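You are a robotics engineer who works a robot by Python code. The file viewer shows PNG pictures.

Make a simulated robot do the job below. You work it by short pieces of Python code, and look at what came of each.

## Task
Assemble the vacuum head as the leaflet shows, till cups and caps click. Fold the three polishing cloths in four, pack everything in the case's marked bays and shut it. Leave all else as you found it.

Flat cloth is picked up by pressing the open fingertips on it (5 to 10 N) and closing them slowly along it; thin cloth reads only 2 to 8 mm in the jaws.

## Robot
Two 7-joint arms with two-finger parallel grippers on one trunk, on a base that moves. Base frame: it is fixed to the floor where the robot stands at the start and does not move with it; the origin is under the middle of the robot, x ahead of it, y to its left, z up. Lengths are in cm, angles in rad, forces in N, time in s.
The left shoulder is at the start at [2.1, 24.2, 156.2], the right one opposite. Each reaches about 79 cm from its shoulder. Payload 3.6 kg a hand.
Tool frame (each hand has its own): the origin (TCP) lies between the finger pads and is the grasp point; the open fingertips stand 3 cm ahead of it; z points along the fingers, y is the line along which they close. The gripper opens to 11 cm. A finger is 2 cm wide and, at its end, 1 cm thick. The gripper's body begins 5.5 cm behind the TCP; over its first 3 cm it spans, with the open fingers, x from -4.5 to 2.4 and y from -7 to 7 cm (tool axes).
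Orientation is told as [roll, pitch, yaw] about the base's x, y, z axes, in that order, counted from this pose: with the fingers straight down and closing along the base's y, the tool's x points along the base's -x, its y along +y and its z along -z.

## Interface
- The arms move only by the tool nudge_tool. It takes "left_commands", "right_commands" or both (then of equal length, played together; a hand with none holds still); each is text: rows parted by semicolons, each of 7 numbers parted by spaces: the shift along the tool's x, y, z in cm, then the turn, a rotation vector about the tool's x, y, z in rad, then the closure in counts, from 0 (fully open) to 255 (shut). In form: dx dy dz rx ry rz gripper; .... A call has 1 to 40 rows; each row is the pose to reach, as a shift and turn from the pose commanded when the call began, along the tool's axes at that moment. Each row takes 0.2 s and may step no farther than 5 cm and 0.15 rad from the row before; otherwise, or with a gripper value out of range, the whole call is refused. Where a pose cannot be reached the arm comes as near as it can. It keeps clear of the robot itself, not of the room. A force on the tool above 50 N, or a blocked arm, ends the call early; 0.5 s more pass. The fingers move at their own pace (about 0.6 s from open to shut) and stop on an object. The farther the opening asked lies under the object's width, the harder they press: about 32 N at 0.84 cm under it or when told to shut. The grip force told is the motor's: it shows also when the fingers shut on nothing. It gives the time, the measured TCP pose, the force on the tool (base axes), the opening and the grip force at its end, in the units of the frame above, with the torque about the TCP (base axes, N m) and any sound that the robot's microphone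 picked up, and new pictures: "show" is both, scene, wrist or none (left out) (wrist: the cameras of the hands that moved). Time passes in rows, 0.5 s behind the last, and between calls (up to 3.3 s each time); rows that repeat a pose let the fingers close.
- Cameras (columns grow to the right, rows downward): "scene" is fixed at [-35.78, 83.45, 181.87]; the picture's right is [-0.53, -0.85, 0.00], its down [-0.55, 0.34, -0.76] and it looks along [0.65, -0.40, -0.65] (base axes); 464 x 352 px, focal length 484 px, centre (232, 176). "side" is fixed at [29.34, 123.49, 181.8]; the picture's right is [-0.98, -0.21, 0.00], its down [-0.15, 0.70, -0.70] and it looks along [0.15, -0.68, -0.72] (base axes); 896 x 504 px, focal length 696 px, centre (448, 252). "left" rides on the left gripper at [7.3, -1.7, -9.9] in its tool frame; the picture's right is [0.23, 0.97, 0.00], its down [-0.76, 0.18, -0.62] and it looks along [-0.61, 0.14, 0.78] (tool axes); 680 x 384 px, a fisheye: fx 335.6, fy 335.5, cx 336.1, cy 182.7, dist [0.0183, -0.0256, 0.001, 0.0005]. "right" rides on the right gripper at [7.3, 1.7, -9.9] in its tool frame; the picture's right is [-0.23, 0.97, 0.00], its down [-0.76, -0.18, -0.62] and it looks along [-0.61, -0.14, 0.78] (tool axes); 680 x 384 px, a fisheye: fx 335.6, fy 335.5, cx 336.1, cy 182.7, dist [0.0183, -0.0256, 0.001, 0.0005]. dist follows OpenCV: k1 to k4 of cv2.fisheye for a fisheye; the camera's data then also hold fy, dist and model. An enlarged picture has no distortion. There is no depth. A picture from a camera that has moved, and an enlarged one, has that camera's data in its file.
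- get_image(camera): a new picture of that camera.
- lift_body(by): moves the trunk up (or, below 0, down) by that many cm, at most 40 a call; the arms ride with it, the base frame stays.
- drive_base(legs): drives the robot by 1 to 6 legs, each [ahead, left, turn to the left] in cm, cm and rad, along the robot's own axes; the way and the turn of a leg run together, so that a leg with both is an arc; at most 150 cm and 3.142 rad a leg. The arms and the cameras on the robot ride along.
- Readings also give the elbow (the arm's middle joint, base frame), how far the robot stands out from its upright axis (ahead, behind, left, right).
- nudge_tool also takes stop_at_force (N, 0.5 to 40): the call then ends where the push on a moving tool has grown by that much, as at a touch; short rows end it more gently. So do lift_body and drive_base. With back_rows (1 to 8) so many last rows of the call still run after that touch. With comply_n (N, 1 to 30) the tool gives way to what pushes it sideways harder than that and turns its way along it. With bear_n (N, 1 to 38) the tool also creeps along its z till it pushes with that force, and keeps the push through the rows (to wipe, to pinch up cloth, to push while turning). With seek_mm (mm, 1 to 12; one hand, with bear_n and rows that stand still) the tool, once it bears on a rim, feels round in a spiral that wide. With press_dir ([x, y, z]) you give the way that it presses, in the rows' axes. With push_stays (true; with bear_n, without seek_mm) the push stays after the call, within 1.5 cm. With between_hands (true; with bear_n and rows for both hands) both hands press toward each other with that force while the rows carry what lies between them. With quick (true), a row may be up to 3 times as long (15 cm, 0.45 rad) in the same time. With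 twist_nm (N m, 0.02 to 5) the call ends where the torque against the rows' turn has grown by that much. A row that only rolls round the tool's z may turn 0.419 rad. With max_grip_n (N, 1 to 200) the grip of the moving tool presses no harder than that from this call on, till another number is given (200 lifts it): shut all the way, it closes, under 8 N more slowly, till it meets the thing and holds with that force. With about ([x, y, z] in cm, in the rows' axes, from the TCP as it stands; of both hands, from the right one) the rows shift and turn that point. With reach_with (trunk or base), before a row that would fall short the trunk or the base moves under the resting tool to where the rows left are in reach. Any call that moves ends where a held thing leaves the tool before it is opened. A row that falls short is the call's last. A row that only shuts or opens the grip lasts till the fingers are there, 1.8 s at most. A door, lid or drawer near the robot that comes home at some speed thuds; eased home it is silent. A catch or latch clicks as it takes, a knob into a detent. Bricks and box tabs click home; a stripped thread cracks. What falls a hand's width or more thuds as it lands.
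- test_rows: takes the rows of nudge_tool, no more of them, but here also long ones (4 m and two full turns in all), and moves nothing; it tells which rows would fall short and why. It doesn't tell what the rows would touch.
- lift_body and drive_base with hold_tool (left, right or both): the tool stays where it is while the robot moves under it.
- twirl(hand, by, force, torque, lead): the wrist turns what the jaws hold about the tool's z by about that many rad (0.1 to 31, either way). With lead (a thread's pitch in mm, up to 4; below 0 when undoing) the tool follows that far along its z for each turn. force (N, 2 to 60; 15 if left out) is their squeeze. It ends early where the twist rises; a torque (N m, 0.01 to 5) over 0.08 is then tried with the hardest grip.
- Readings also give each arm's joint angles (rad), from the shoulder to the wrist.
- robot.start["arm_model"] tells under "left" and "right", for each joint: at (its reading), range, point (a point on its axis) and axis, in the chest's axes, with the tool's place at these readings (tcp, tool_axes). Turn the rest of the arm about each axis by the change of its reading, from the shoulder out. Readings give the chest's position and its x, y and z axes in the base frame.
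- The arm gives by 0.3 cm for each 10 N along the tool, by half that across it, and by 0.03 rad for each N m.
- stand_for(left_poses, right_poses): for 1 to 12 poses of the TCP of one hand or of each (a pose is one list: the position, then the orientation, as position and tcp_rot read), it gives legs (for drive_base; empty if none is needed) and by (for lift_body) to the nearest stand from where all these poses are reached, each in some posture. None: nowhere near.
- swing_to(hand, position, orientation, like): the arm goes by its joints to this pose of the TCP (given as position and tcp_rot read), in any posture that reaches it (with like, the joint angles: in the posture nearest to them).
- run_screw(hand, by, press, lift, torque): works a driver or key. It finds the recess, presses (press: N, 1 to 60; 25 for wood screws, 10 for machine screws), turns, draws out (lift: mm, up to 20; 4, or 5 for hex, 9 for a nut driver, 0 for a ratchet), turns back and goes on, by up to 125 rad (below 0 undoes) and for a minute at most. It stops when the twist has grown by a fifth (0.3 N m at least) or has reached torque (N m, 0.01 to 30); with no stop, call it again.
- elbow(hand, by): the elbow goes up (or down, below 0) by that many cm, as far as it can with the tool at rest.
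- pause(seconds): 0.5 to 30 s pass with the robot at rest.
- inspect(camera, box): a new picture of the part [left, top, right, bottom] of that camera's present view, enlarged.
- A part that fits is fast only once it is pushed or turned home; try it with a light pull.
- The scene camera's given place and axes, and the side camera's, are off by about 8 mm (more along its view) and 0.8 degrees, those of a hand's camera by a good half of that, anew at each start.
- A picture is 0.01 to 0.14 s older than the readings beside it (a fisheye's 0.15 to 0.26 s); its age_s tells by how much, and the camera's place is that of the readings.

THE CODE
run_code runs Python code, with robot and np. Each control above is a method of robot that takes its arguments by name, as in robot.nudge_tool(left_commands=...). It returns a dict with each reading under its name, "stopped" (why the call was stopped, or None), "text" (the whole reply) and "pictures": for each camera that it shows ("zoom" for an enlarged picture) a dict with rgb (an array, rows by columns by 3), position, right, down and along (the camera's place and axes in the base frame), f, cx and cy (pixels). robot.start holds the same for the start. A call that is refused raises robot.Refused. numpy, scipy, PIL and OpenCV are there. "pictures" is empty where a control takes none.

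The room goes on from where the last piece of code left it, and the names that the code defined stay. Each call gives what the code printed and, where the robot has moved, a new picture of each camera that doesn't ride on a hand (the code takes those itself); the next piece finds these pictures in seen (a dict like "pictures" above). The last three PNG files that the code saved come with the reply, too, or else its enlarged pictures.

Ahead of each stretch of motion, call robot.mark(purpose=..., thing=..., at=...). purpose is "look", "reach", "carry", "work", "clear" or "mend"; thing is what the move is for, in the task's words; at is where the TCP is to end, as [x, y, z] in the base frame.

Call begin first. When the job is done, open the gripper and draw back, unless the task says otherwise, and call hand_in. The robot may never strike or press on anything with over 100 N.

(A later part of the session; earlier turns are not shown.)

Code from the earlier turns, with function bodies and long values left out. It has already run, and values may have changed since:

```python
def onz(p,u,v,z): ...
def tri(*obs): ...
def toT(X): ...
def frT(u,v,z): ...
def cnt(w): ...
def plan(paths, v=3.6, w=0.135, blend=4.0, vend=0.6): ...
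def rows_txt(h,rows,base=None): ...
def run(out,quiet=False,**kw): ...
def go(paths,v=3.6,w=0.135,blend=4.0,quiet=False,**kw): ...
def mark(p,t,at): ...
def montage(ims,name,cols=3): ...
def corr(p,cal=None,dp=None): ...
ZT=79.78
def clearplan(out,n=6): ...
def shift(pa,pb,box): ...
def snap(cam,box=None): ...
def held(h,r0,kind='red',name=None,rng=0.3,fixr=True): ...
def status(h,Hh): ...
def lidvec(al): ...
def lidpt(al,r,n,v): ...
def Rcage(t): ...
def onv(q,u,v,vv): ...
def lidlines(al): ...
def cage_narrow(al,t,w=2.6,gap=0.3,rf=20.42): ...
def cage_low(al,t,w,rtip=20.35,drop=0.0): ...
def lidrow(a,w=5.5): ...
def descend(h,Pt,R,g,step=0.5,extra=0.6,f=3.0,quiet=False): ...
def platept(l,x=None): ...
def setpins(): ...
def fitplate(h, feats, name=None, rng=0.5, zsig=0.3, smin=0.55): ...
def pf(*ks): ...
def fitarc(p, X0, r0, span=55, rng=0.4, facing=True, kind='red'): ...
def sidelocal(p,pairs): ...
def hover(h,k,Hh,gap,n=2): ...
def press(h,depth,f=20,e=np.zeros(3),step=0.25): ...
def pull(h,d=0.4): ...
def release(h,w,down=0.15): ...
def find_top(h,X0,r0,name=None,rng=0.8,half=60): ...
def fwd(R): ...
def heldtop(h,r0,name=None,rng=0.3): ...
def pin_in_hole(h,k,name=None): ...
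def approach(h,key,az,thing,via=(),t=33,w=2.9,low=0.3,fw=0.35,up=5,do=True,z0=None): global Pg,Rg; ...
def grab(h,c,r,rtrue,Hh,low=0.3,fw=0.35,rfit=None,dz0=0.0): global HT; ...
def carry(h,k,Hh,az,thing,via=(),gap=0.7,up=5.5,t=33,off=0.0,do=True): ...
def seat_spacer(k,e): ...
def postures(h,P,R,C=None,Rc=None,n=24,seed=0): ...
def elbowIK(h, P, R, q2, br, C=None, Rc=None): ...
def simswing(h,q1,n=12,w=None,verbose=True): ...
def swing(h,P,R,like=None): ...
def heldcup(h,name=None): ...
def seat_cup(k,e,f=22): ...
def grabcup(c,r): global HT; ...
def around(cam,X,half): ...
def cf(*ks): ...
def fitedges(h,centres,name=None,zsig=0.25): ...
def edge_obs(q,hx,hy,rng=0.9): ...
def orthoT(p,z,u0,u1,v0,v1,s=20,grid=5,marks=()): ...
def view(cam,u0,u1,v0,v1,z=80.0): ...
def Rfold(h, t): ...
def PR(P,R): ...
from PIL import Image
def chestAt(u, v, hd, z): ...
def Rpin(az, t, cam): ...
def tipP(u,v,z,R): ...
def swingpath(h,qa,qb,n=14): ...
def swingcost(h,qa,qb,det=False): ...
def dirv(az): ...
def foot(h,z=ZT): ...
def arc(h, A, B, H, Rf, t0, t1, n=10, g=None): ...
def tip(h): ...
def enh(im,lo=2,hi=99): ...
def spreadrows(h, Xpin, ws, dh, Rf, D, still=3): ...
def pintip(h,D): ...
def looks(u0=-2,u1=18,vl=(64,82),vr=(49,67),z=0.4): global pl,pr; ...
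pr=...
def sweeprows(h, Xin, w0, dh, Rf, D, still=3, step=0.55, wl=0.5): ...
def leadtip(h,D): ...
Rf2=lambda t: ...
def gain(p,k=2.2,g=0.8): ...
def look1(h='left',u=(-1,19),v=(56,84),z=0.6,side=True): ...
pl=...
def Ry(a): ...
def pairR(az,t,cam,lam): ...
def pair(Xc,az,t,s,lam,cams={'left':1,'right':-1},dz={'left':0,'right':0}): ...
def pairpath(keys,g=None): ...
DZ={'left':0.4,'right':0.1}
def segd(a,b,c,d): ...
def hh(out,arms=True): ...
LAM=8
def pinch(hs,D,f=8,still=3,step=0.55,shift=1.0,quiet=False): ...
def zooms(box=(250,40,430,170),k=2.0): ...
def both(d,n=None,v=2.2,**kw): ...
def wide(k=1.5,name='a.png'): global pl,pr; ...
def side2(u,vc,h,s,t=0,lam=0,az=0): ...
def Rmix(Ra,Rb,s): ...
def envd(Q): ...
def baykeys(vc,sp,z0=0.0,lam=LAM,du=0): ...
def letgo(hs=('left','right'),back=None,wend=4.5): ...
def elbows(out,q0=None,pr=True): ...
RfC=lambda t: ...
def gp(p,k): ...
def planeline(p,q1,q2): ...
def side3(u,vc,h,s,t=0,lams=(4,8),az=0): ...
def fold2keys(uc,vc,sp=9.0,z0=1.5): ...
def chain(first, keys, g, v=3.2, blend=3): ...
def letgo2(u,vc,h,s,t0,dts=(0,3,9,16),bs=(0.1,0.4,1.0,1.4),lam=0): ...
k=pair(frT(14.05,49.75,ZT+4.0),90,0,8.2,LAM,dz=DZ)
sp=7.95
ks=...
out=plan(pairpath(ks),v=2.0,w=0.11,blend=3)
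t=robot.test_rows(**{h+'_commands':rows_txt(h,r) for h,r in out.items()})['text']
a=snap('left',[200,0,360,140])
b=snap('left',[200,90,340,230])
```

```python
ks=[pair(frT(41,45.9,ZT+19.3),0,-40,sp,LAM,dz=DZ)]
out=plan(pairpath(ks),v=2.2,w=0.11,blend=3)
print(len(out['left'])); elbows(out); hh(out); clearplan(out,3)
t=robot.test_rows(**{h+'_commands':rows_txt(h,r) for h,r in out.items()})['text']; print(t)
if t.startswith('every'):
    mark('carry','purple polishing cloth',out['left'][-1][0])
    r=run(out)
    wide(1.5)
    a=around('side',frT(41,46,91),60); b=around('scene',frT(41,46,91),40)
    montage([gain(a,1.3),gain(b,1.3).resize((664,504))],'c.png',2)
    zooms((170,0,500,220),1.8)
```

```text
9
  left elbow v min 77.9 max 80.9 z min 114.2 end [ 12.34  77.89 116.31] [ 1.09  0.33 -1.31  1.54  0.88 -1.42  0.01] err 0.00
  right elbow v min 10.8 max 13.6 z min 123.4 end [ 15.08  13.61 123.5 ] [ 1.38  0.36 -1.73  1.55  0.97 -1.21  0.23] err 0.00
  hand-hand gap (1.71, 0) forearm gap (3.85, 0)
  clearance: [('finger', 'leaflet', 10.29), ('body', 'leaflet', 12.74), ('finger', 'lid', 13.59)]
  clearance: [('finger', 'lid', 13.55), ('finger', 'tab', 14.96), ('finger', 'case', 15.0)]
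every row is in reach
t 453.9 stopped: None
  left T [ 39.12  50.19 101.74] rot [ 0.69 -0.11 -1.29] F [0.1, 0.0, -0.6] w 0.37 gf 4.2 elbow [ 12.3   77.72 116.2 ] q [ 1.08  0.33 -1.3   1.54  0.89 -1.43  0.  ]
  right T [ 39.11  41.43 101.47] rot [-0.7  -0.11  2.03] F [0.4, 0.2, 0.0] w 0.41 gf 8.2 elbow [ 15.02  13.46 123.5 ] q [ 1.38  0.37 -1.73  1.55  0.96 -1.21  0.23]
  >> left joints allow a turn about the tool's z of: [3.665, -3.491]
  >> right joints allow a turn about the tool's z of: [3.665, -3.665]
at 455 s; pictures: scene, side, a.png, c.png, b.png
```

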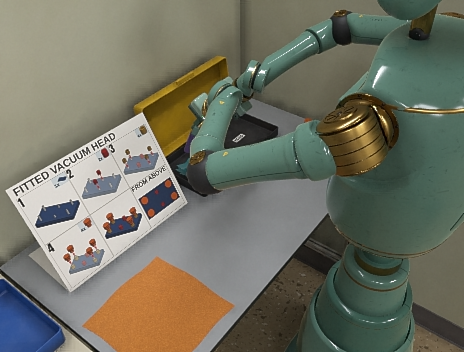

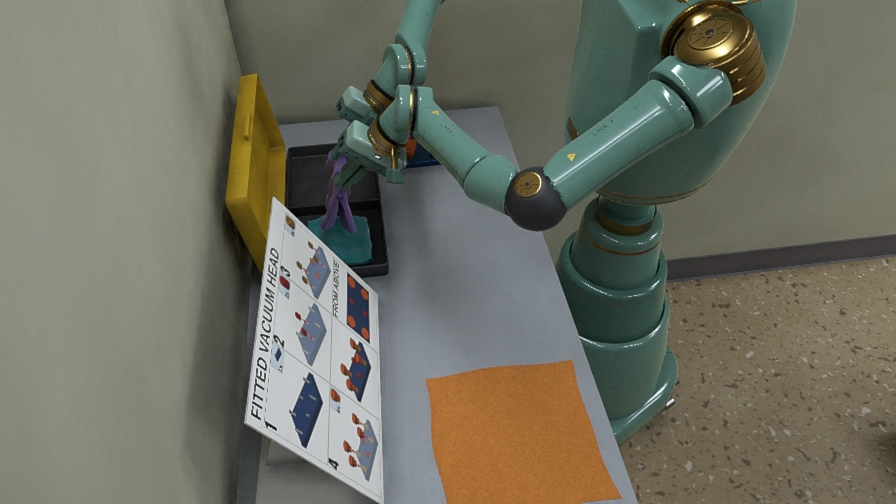

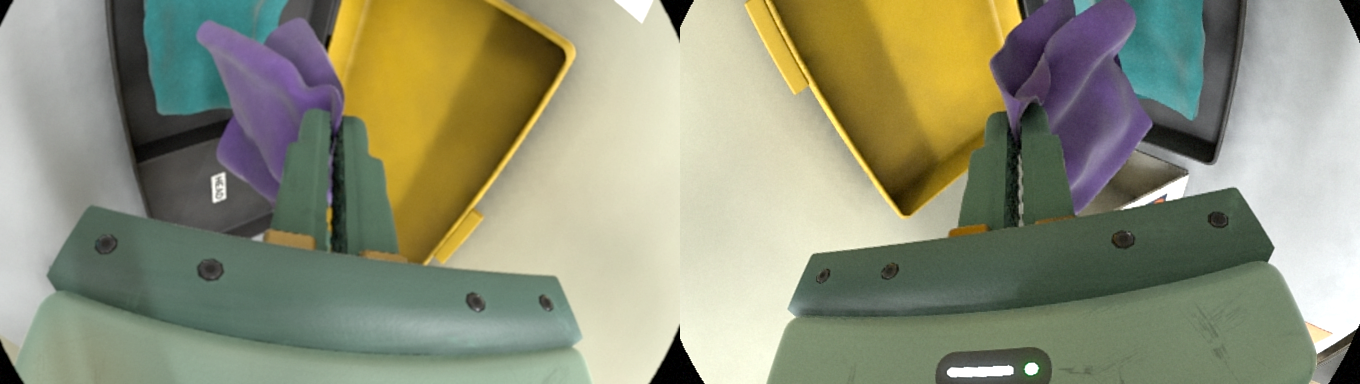

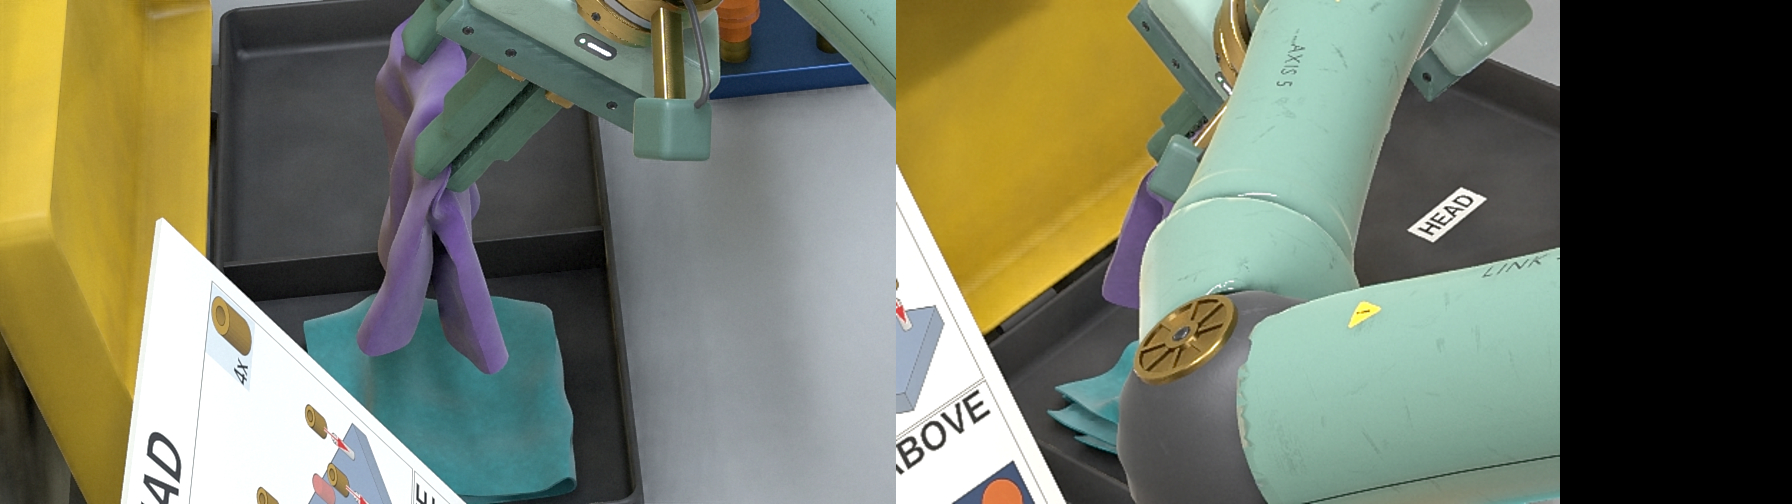

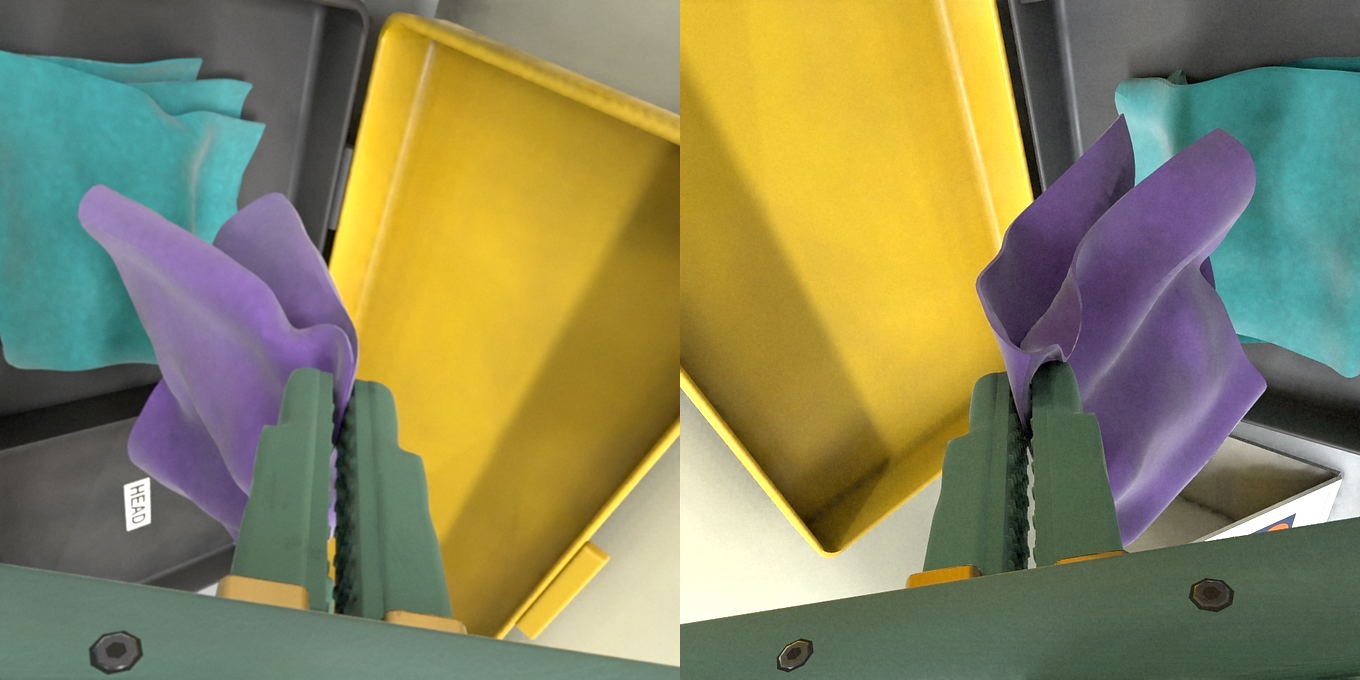

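```python
sa=corr(around('side',frT(41,46,91),60)); zl=corr(snap('left',[170,0,500,220])); zr=corr(snap('right',[170,0,500,220]))
for nm,obs in(('nearL',[(sa,493,372),(zl,92,188),(zr,585,385)]),('farL',[(sa,368,355),(zl,275,195)]),('nearR',[(zr,538,128),(zl,130,450)]),('farR',[(zr,443,115),(sa,378,255)])):
    X,e=tri(*obs); print(nm,(toT(X)-[0,0,ZT]).round(1),e)
print(toT(tip('left'))-[0,0,ZT],toT(tip('right'))-[0,0,ZT])
# teal
for nm,obs in(('teal FR',[(sa,304,322),(zr,437,85)]),('teal NR',[(sa,552,308),(zl,8,360)])):
    X,e=tri(*obs); print(nm,(toT(X)-[0,0,ZT]).round(1),e)
montage([orthoT(pl,ZT+1.5,31,55,33,58,s=24),orthoT(pr,ZT+1.5,31,55,33,58,s=24)],'a.png',2)
```

```text
nearL [39.5 50.1  7. ] [0.08, 0.36, 0.36]
farL [45.  51.1 10.1] [0.13, 0.13]
nearR [40.4 39.   8.5] [0.4, 0.4]
farR [45.2 39.5  6.1] [0.62, 0.62]
[41.01 49.77 19.67] [41.03 41.85 19.42]
teal FR [48.8 39.5  1.8] [0.01, 0.01]
teal NR [36.7 41.2  2.7] [0.23, 0.23]
at 455 s; pictures: a.png
```

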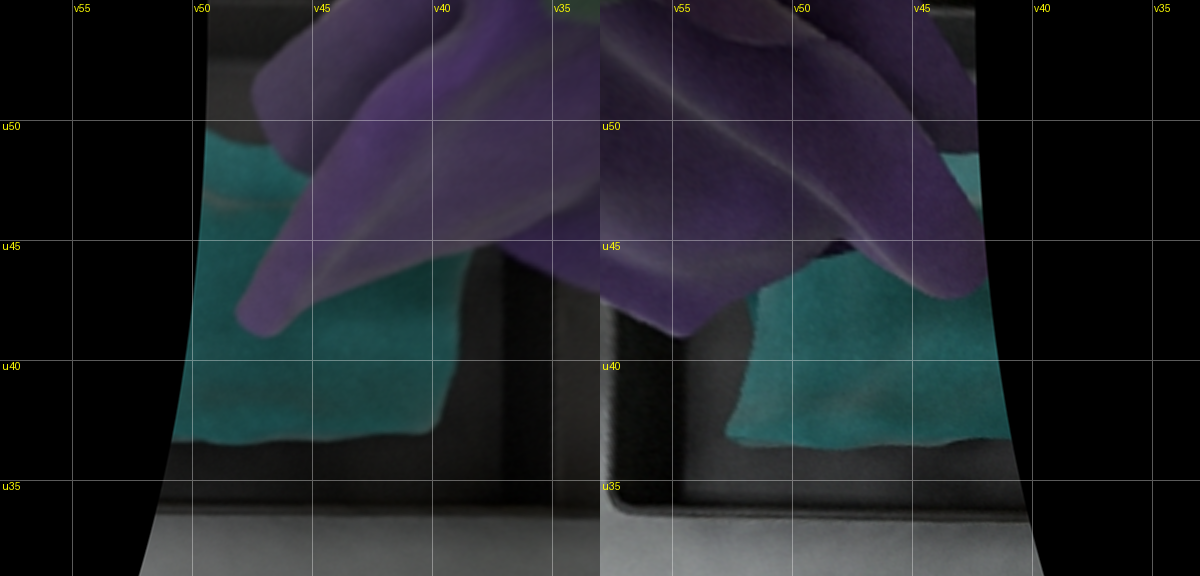

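```python
def bk(lst,vc,sp): return [pair(frT(u,vc,ZT+h),0,t,sp,LAM,dz=DZ) for u,h,t in lst]
ks=bk([(47,18,-45),(50.3,15.6,-47),(48.2,13.0,-45),(44.0,10.0,-40)],46.5,sp)
out=plan(pairpath(ks),v=2.0,w=0.11,blend=1.2)
print(len(out['left'])); elbows(out); hh(out); clearplan(out,3)
t=robot.test_rows(**{h+'_commands':rows_txt(h,r) for h,r in out.items()})['text']; print(t)
if t.startswith('every'):
    mark('carry','purple polishing cloth',out['left'][-1][0])
    r=run(out)
    wide(1.5)
    a=around('side',frT(44,46,86),60); b=around('scene',frT(44,46,86),40)
    montage([gain(a,1.3),gain(b,1.3).resize((664,504))],'c.png',2)
    zooms((170,0,500,220),1.8)
```

```text
11
  left elbow v min 72.9 max 77.4 z min 113.7 end [ 11.43  74.67 113.66] [ 1.    0.23 -1.36  1.18  0.69 -1.06 -0.15] err 0.00
  right elbow v min 14.0 max 20.0 z min 118.6 end [ 14.36  18.29 118.62] [ 1.23  0.21 -1.77  1.16  0.8  -0.92  0.1 ] err 0.00
  hand-hand gap (1.85, 0) forearm gap (4.07, 3)
  clearance: [('finger', 'lid', 4.35), ('body', 'leaflet', 5.84), ('cam', 'leaflet', 6.86)]
  clearance: [('finger', 'lid', 4.31), ('finger', 'case', 7.67), ('body', 'lid', 8.43)]
every row is in reach
t 457.7 stopped: None
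  left T [42.14 50.88 92.36] rot [ 0.71 -0.11 -1.29] F [0.6, 0.3, -0.3] w 0.37 gf 3.7 elbow [ 11.46  74.74 113.69] q [ 1.    0.23 -1.37  1.18  0.68 -1.05 -0.14]
  right T [42.   42.11 92.18] rot [-0.7  -0.11  2.03] F [0.4, 0.2, 0.1] w 0.41 gf 8.2 elbow [ 14.41  18.23 118.7 ] q [ 1.23  0.21 -1.77  1.16  0.8  -0.93  0.11]
  >> left joints allow a turn about the tool's z of: [3.665, -3.316]
  >> right joints allow a turn about the tool's z of: [3.84, -3.665]
at 458 s; pictures: scene, side, a.png, c.png, b.png
```

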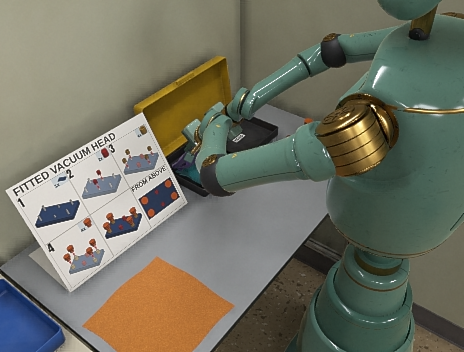

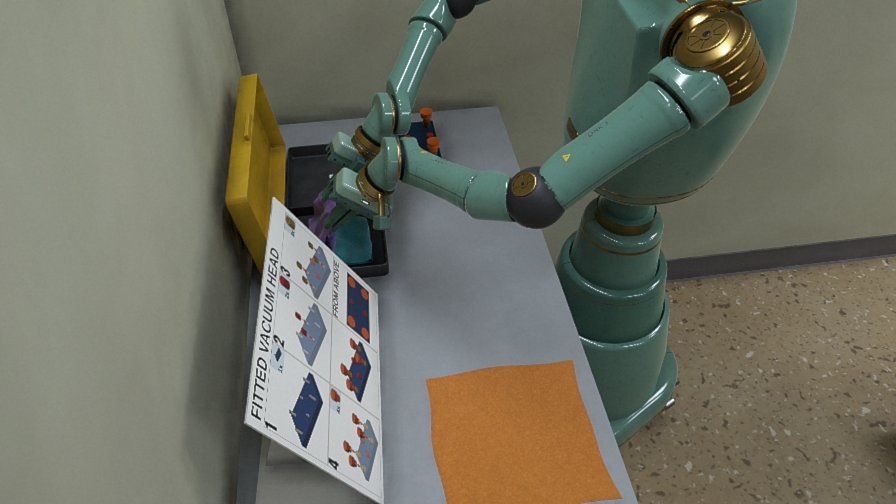

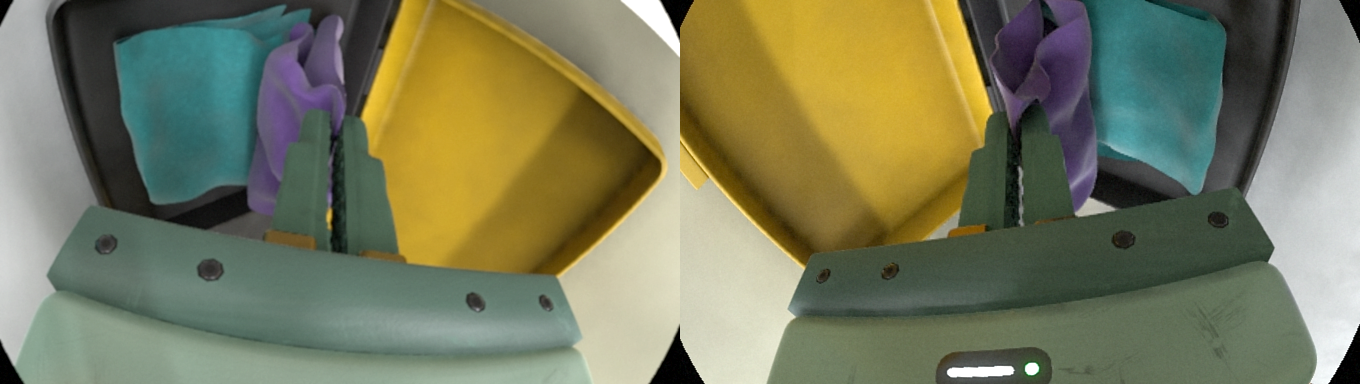

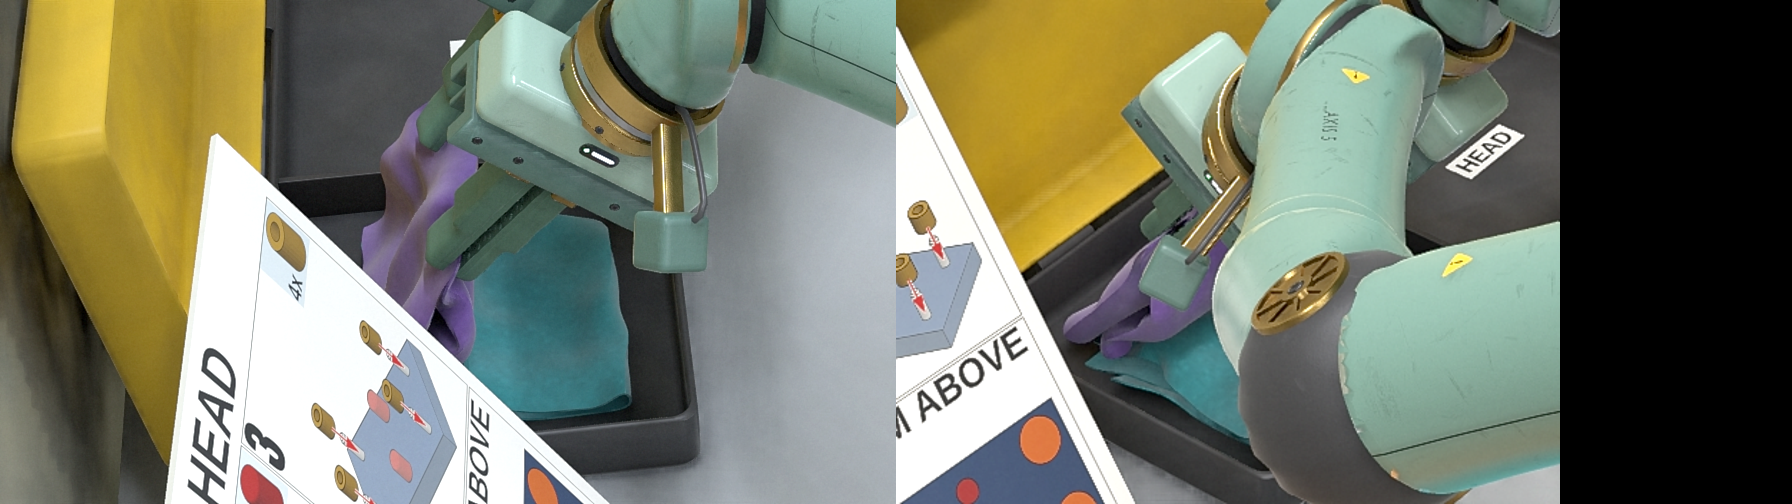

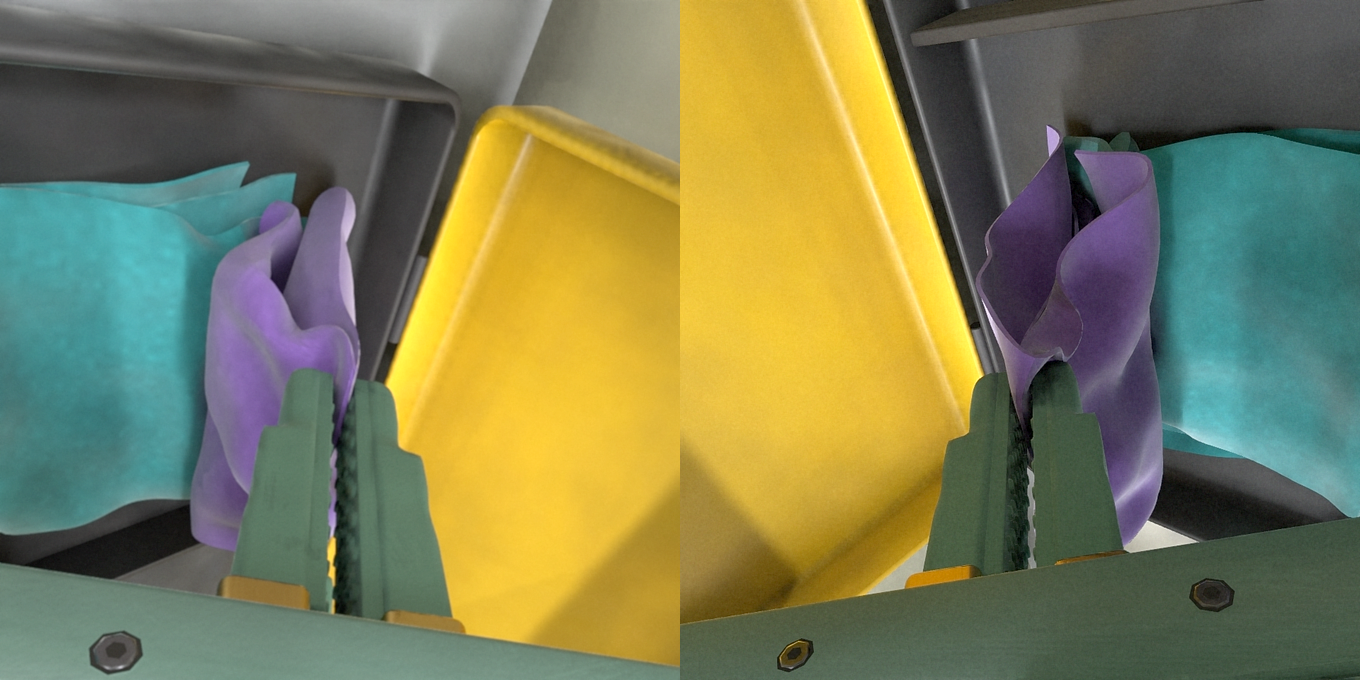

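```python
a=snap('right',[330,15,420,105]); b=snap('left',[265,0,365,100]); montage([gain(a,3.5),gain(b,1.6)],'a.png',2)
za=corr(a)
```

```text
at 458 s; pictures: a.png
```

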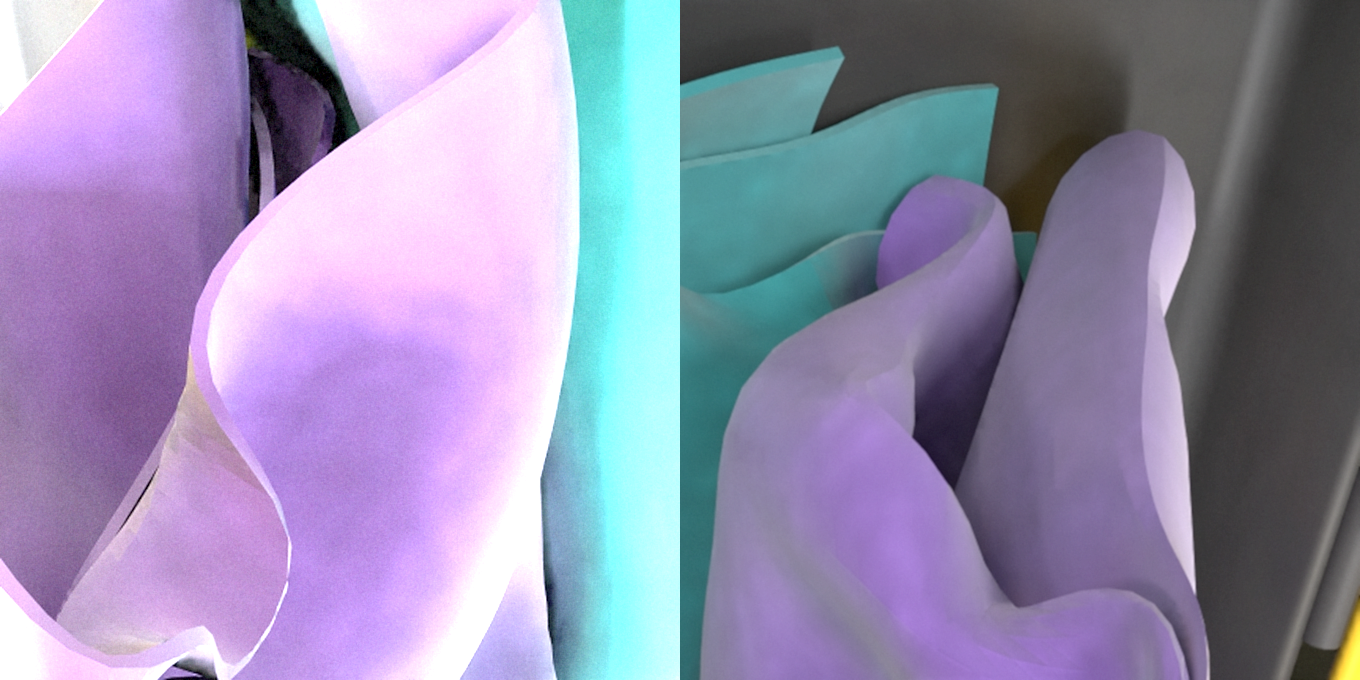

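```python
ks=bk([(40.0,6.6,-35),(37.6,4.0,-30)],46.4,sp)
out=plan(pairpath(ks),v=1.8,w=0.11,blend=1.2)
print(len(out['left'])); hh(out); clearplan(out,3)
mark('carry','purple polishing cloth',out['left'][-1][0])
r=run(out)
wide(1.5)
a=around('side',frT(44,46,84),60); b=around('scene',frT(44,46,84),40)
montage([gain(a,1.3),gain(b,1.3).resize((664,504))],'c.png',2)
zooms((170,0,500,220),1.8)
```

```text
7
  hand-hand gap (1.81, 0) forearm gap (4.04, 0)
  clearance: [('finger', 'case', 2.92), ('finger', 'table', 3.78), ('body', 'case', 6.72)]
  clearance: [('finger', 'case', 2.67), ('finger', 'table', 3.48), ('body', 'case', 6.46)]
t 459.8 stopped: None
  left T [36.12 50.85 86.73] rot [ 0.53 -0.12 -1.27] F [0.6, -0.1, -0.5] w 0.37 gf 3.7 elbow [  9.64  75.36 111.5 ] q [ 0.91  0.25 -1.38  1.23  0.8  -1.12 -0.14]
  right T [36.21 42.01 86.43] rot [-0.53 -0.12  2.01] F [0.4, 0.3, 0.3] w 0.41 gf 7.8 elbow [ 13.14  17.73 116.39] q [ 1.15  0.23 -1.79  1.2   0.91 -0.96  0.09]
  >> left joints allow a turn about the tool's z of: [3.491, -3.491]
  >> right joints allow a turn about the tool's z of: [3.84, -3.491]
at 460 s; pictures: scene, side, a.png, c.png, b.png
```

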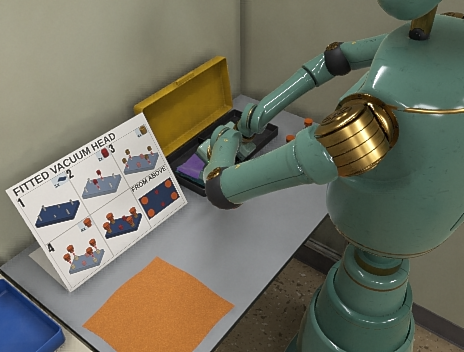

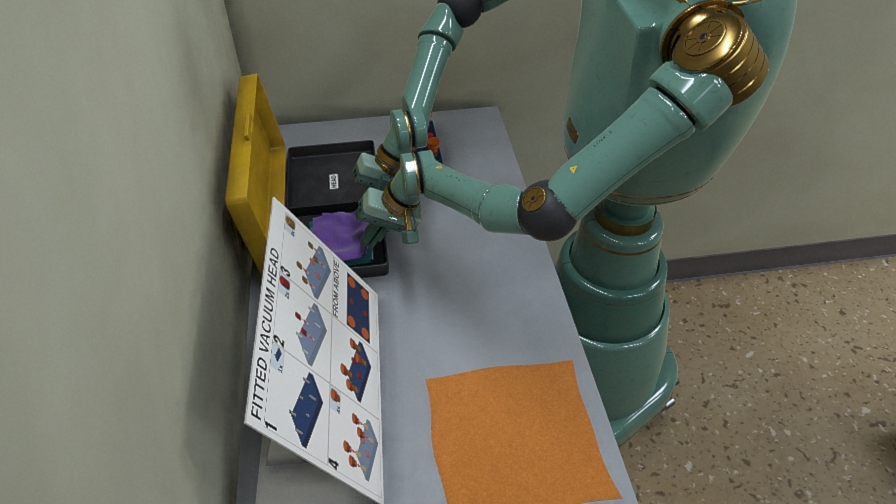

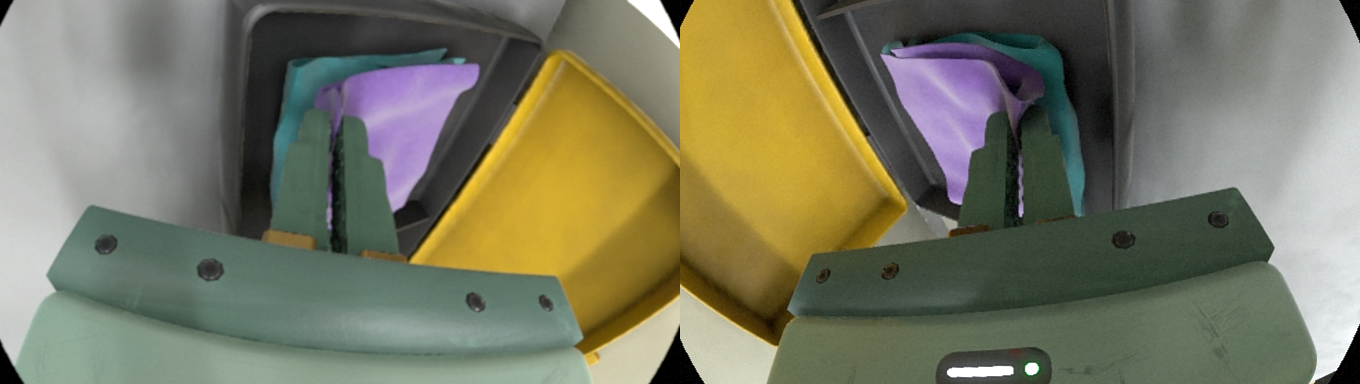

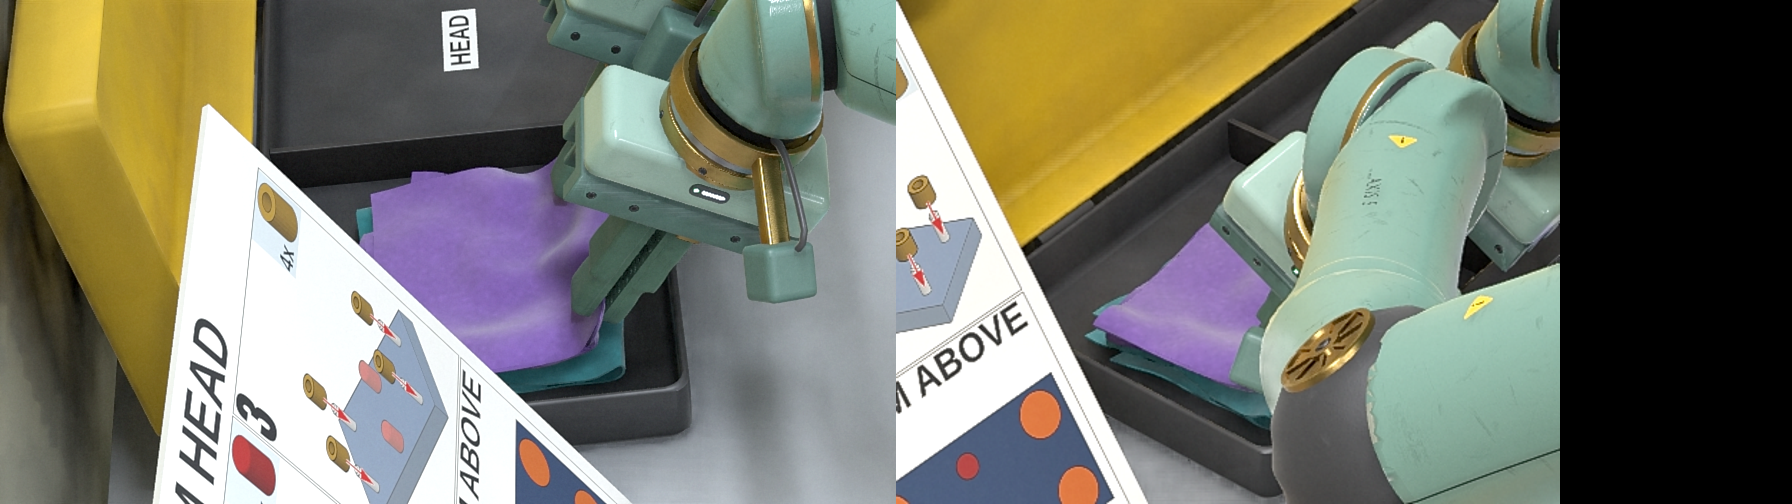

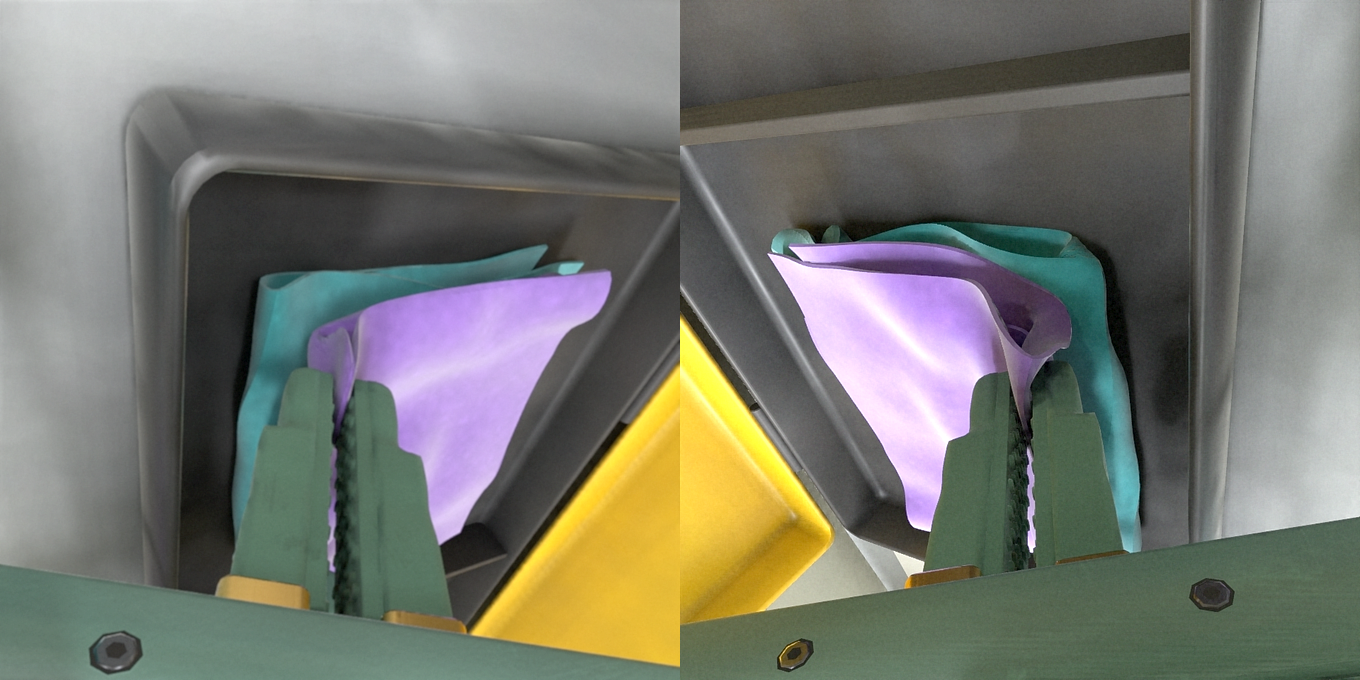

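```python
print(toT([0,0,0]),toT([-35.78,83.45,181.87]),toT([29.34,123.49,181.8]))
ps=robot.start['pictures']; print(ps.keys())
ims=[Image.fromarray(ps[k]['rgb']).resize((680,int(680*ps[k]['rgb'].shape[0]/ps[k]['rgb'].shape[1]))) for k in ps]
M=Image.new('RGB',(1360,920))
for i,im in enumerate(ims): M.paste(im,((i%2)*680,(i//2)*520))
M.save('a.png')
p=corr(snap('scene')); orthoT(p,ZT,-20,65,70,135,s=10).save('b.png')
```

```text
[-36.04  45.19   0.  ] [-39.04 135.94 181.87] [ 36.18 149.57 181.8 ]
dict_keys(['scene', 'right', 'left', 'side'])
at 460 s; pictures: a.png, b.png
```

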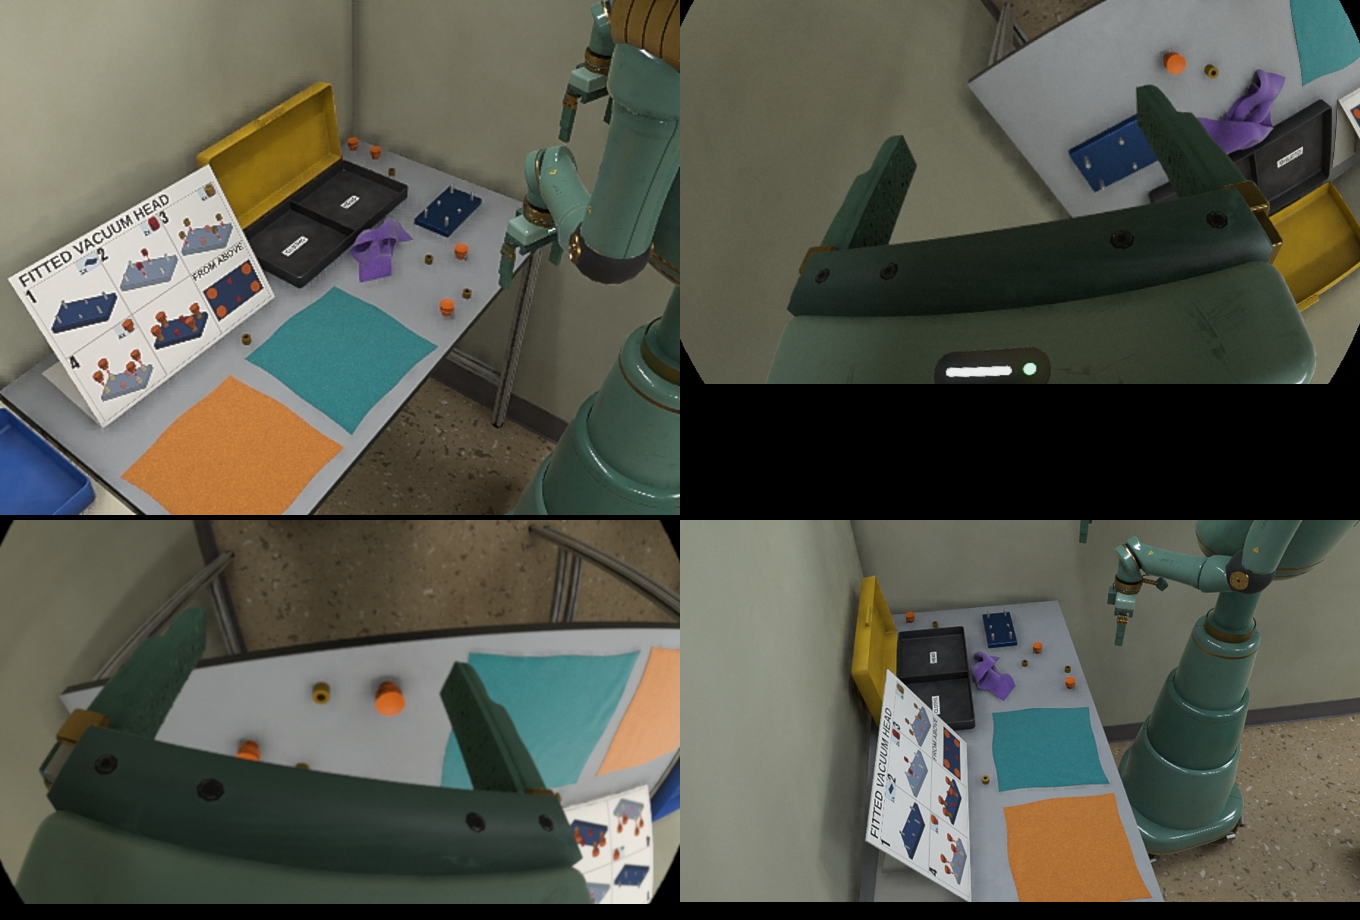

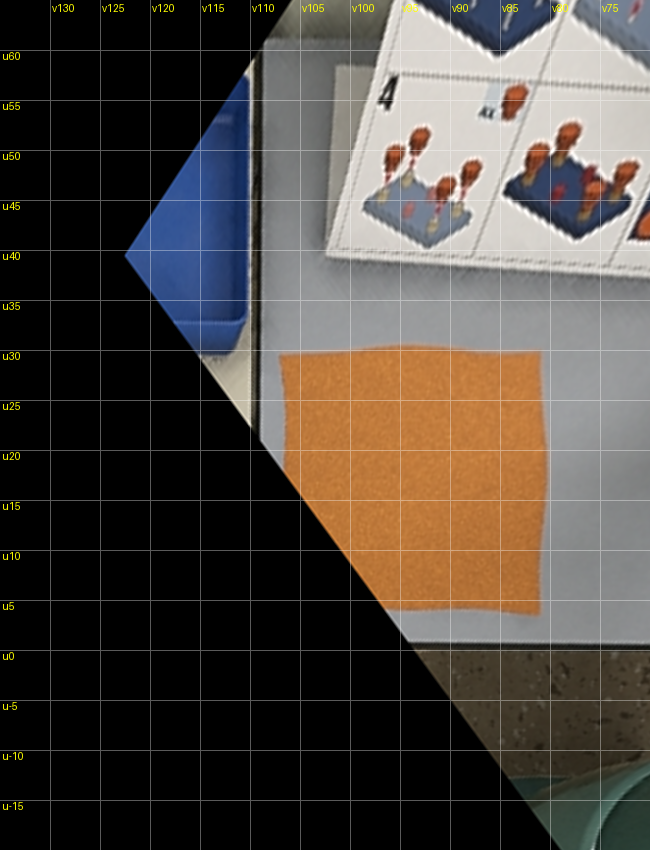

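```python
lg={h:r[:4] for h,r in letgo(wend=4.6).items()}
bu,bv=-18.37,45.7
du_,dv_=bu-(-23),bv-85
ks=[pair(frT(32,48.5,ZT+11),0,-22,12,6,dz=DZ),pair(frT(17.25+du_,93.5+dv_,ZT+8),0,0,22.0,0,dz=DZ)]
out=chain(lg,pairpath(ks,cnt(5.2)),None)
print(len(out['left'])); elbows(out); hh(out); clearplan(out,3)
t=robot.test_rows(**{h+'_commands':rows_txt(h,r) for h,r in out.items()})['text']; print(t)
if t.startswith('every'):
    mark('clear','purple polishing cloth',out['left'][-1][0])
    r=run(out)
    wide(1.3)
    a=around('side',frT(44,46,83),50); b=around('scene',frT(44,46,83),35)
    montage([gain(a,1.3),gain(b,1.3).resize((664,504))],'c.png',2)
```

```text
12
  left elbow v min 75.5 max 88.6 z min 111.5 end [  5.78  88.65 115.46] [ 0.93  0.72 -1.35  1.79  1.54 -1.73  0.02] err 0.00
  right elbow v min 14.6 max 17.6 z min 116.5 end [ 14.63  16.96 119.71] [ 1.26  0.25 -1.8   1.55  1.64 -1.5   0.26] err 0.00
  hand-hand gap (1.87, 0) forearm gap (4.09, 0)
  clearance: [('finger', 'case', 1.72), ('finger', 'table', 4.11), ('body', 'case', 7.05)]
  clearance: [('finger', 'case', 1.5), ('finger', 'table', 3.81), ('body', 'case', 6.75)]
every row is in reach
t 462.9 stopped: None
  left T [21.77 65.16 91.24] rot [-0.   0.  -1.2] F [0.6, 0.3, -0.4] w 5.13 gf 0.0 elbow [  5.84  88.74 115.8 ] q [ 0.94  0.72 -1.37  1.8   1.54 -1.72  0.02]
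  right T [21.77 43.22 90.83] rot [-0.    0.    1.95] F [0.3, 0.4, 0.3] w 5.1 gf 0.0 elbow [ 14.57  16.95 119.77] q [ 1.27  0.25 -1.81  1.56  1.64 -1.49  0.26]
  >> left joints allow a turn about the tool's z of: [2.967, -2.967]
  >> right joints allow a turn about the tool's z of: [2.793, -3.142]
at 463 s; pictures: scene, side, a.png, c.png
```

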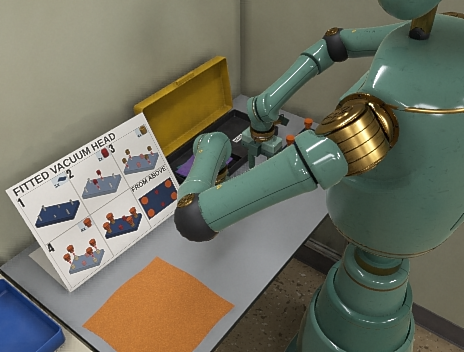

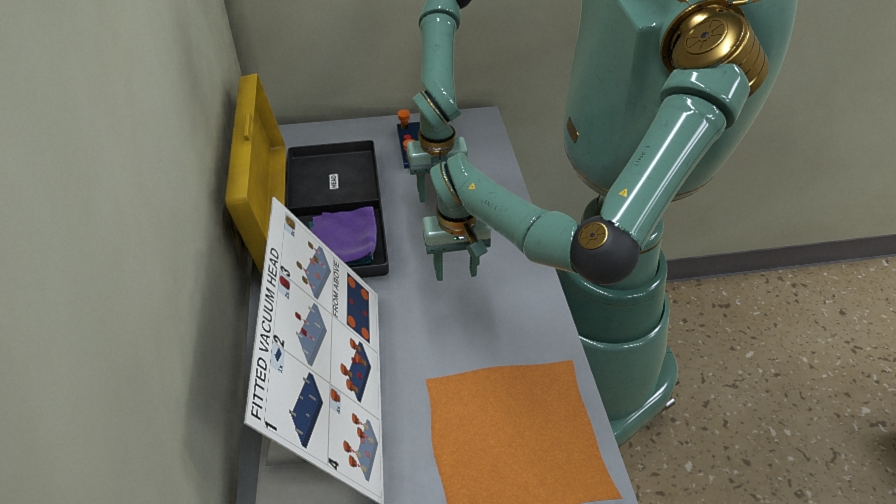

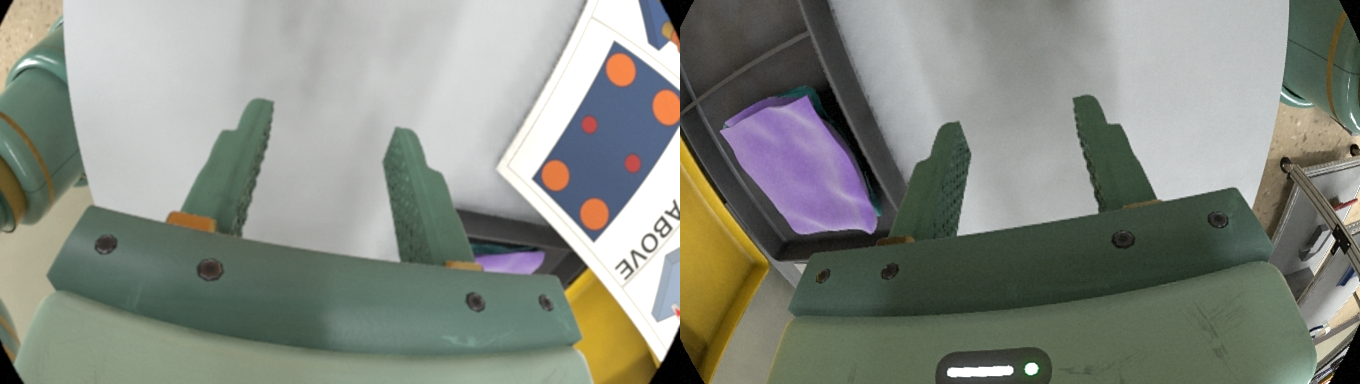

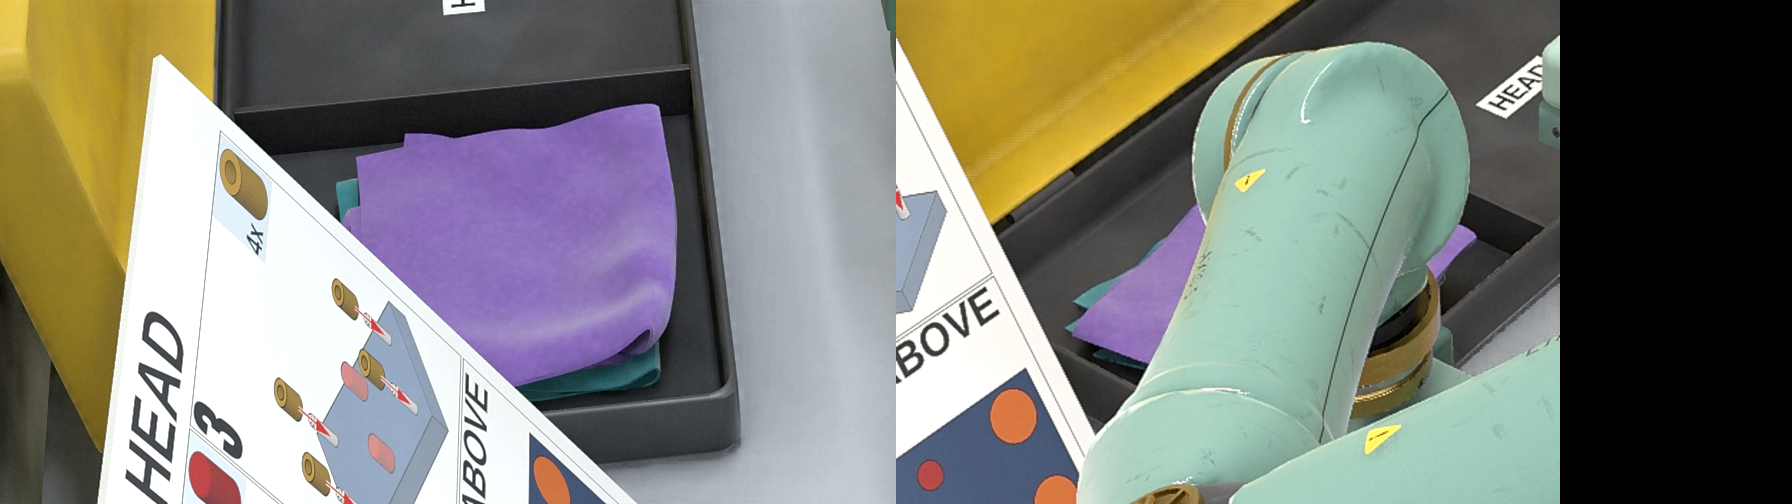

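```python
for uv in((605,163),(673,153)): print(toT(onz(pr,*uv,3)))
a=snap('right',[560,100,680,384]); gain(a,1.6).save('a.png')
orthoT(pr,0,-120,40,60,260,s=4,grid=20).save('b.png')
```

```text
[-84.39 128.43   3.  ]
[-143.68  132.6     3.  ]
at 463 s; pictures: a.png, b.png
```

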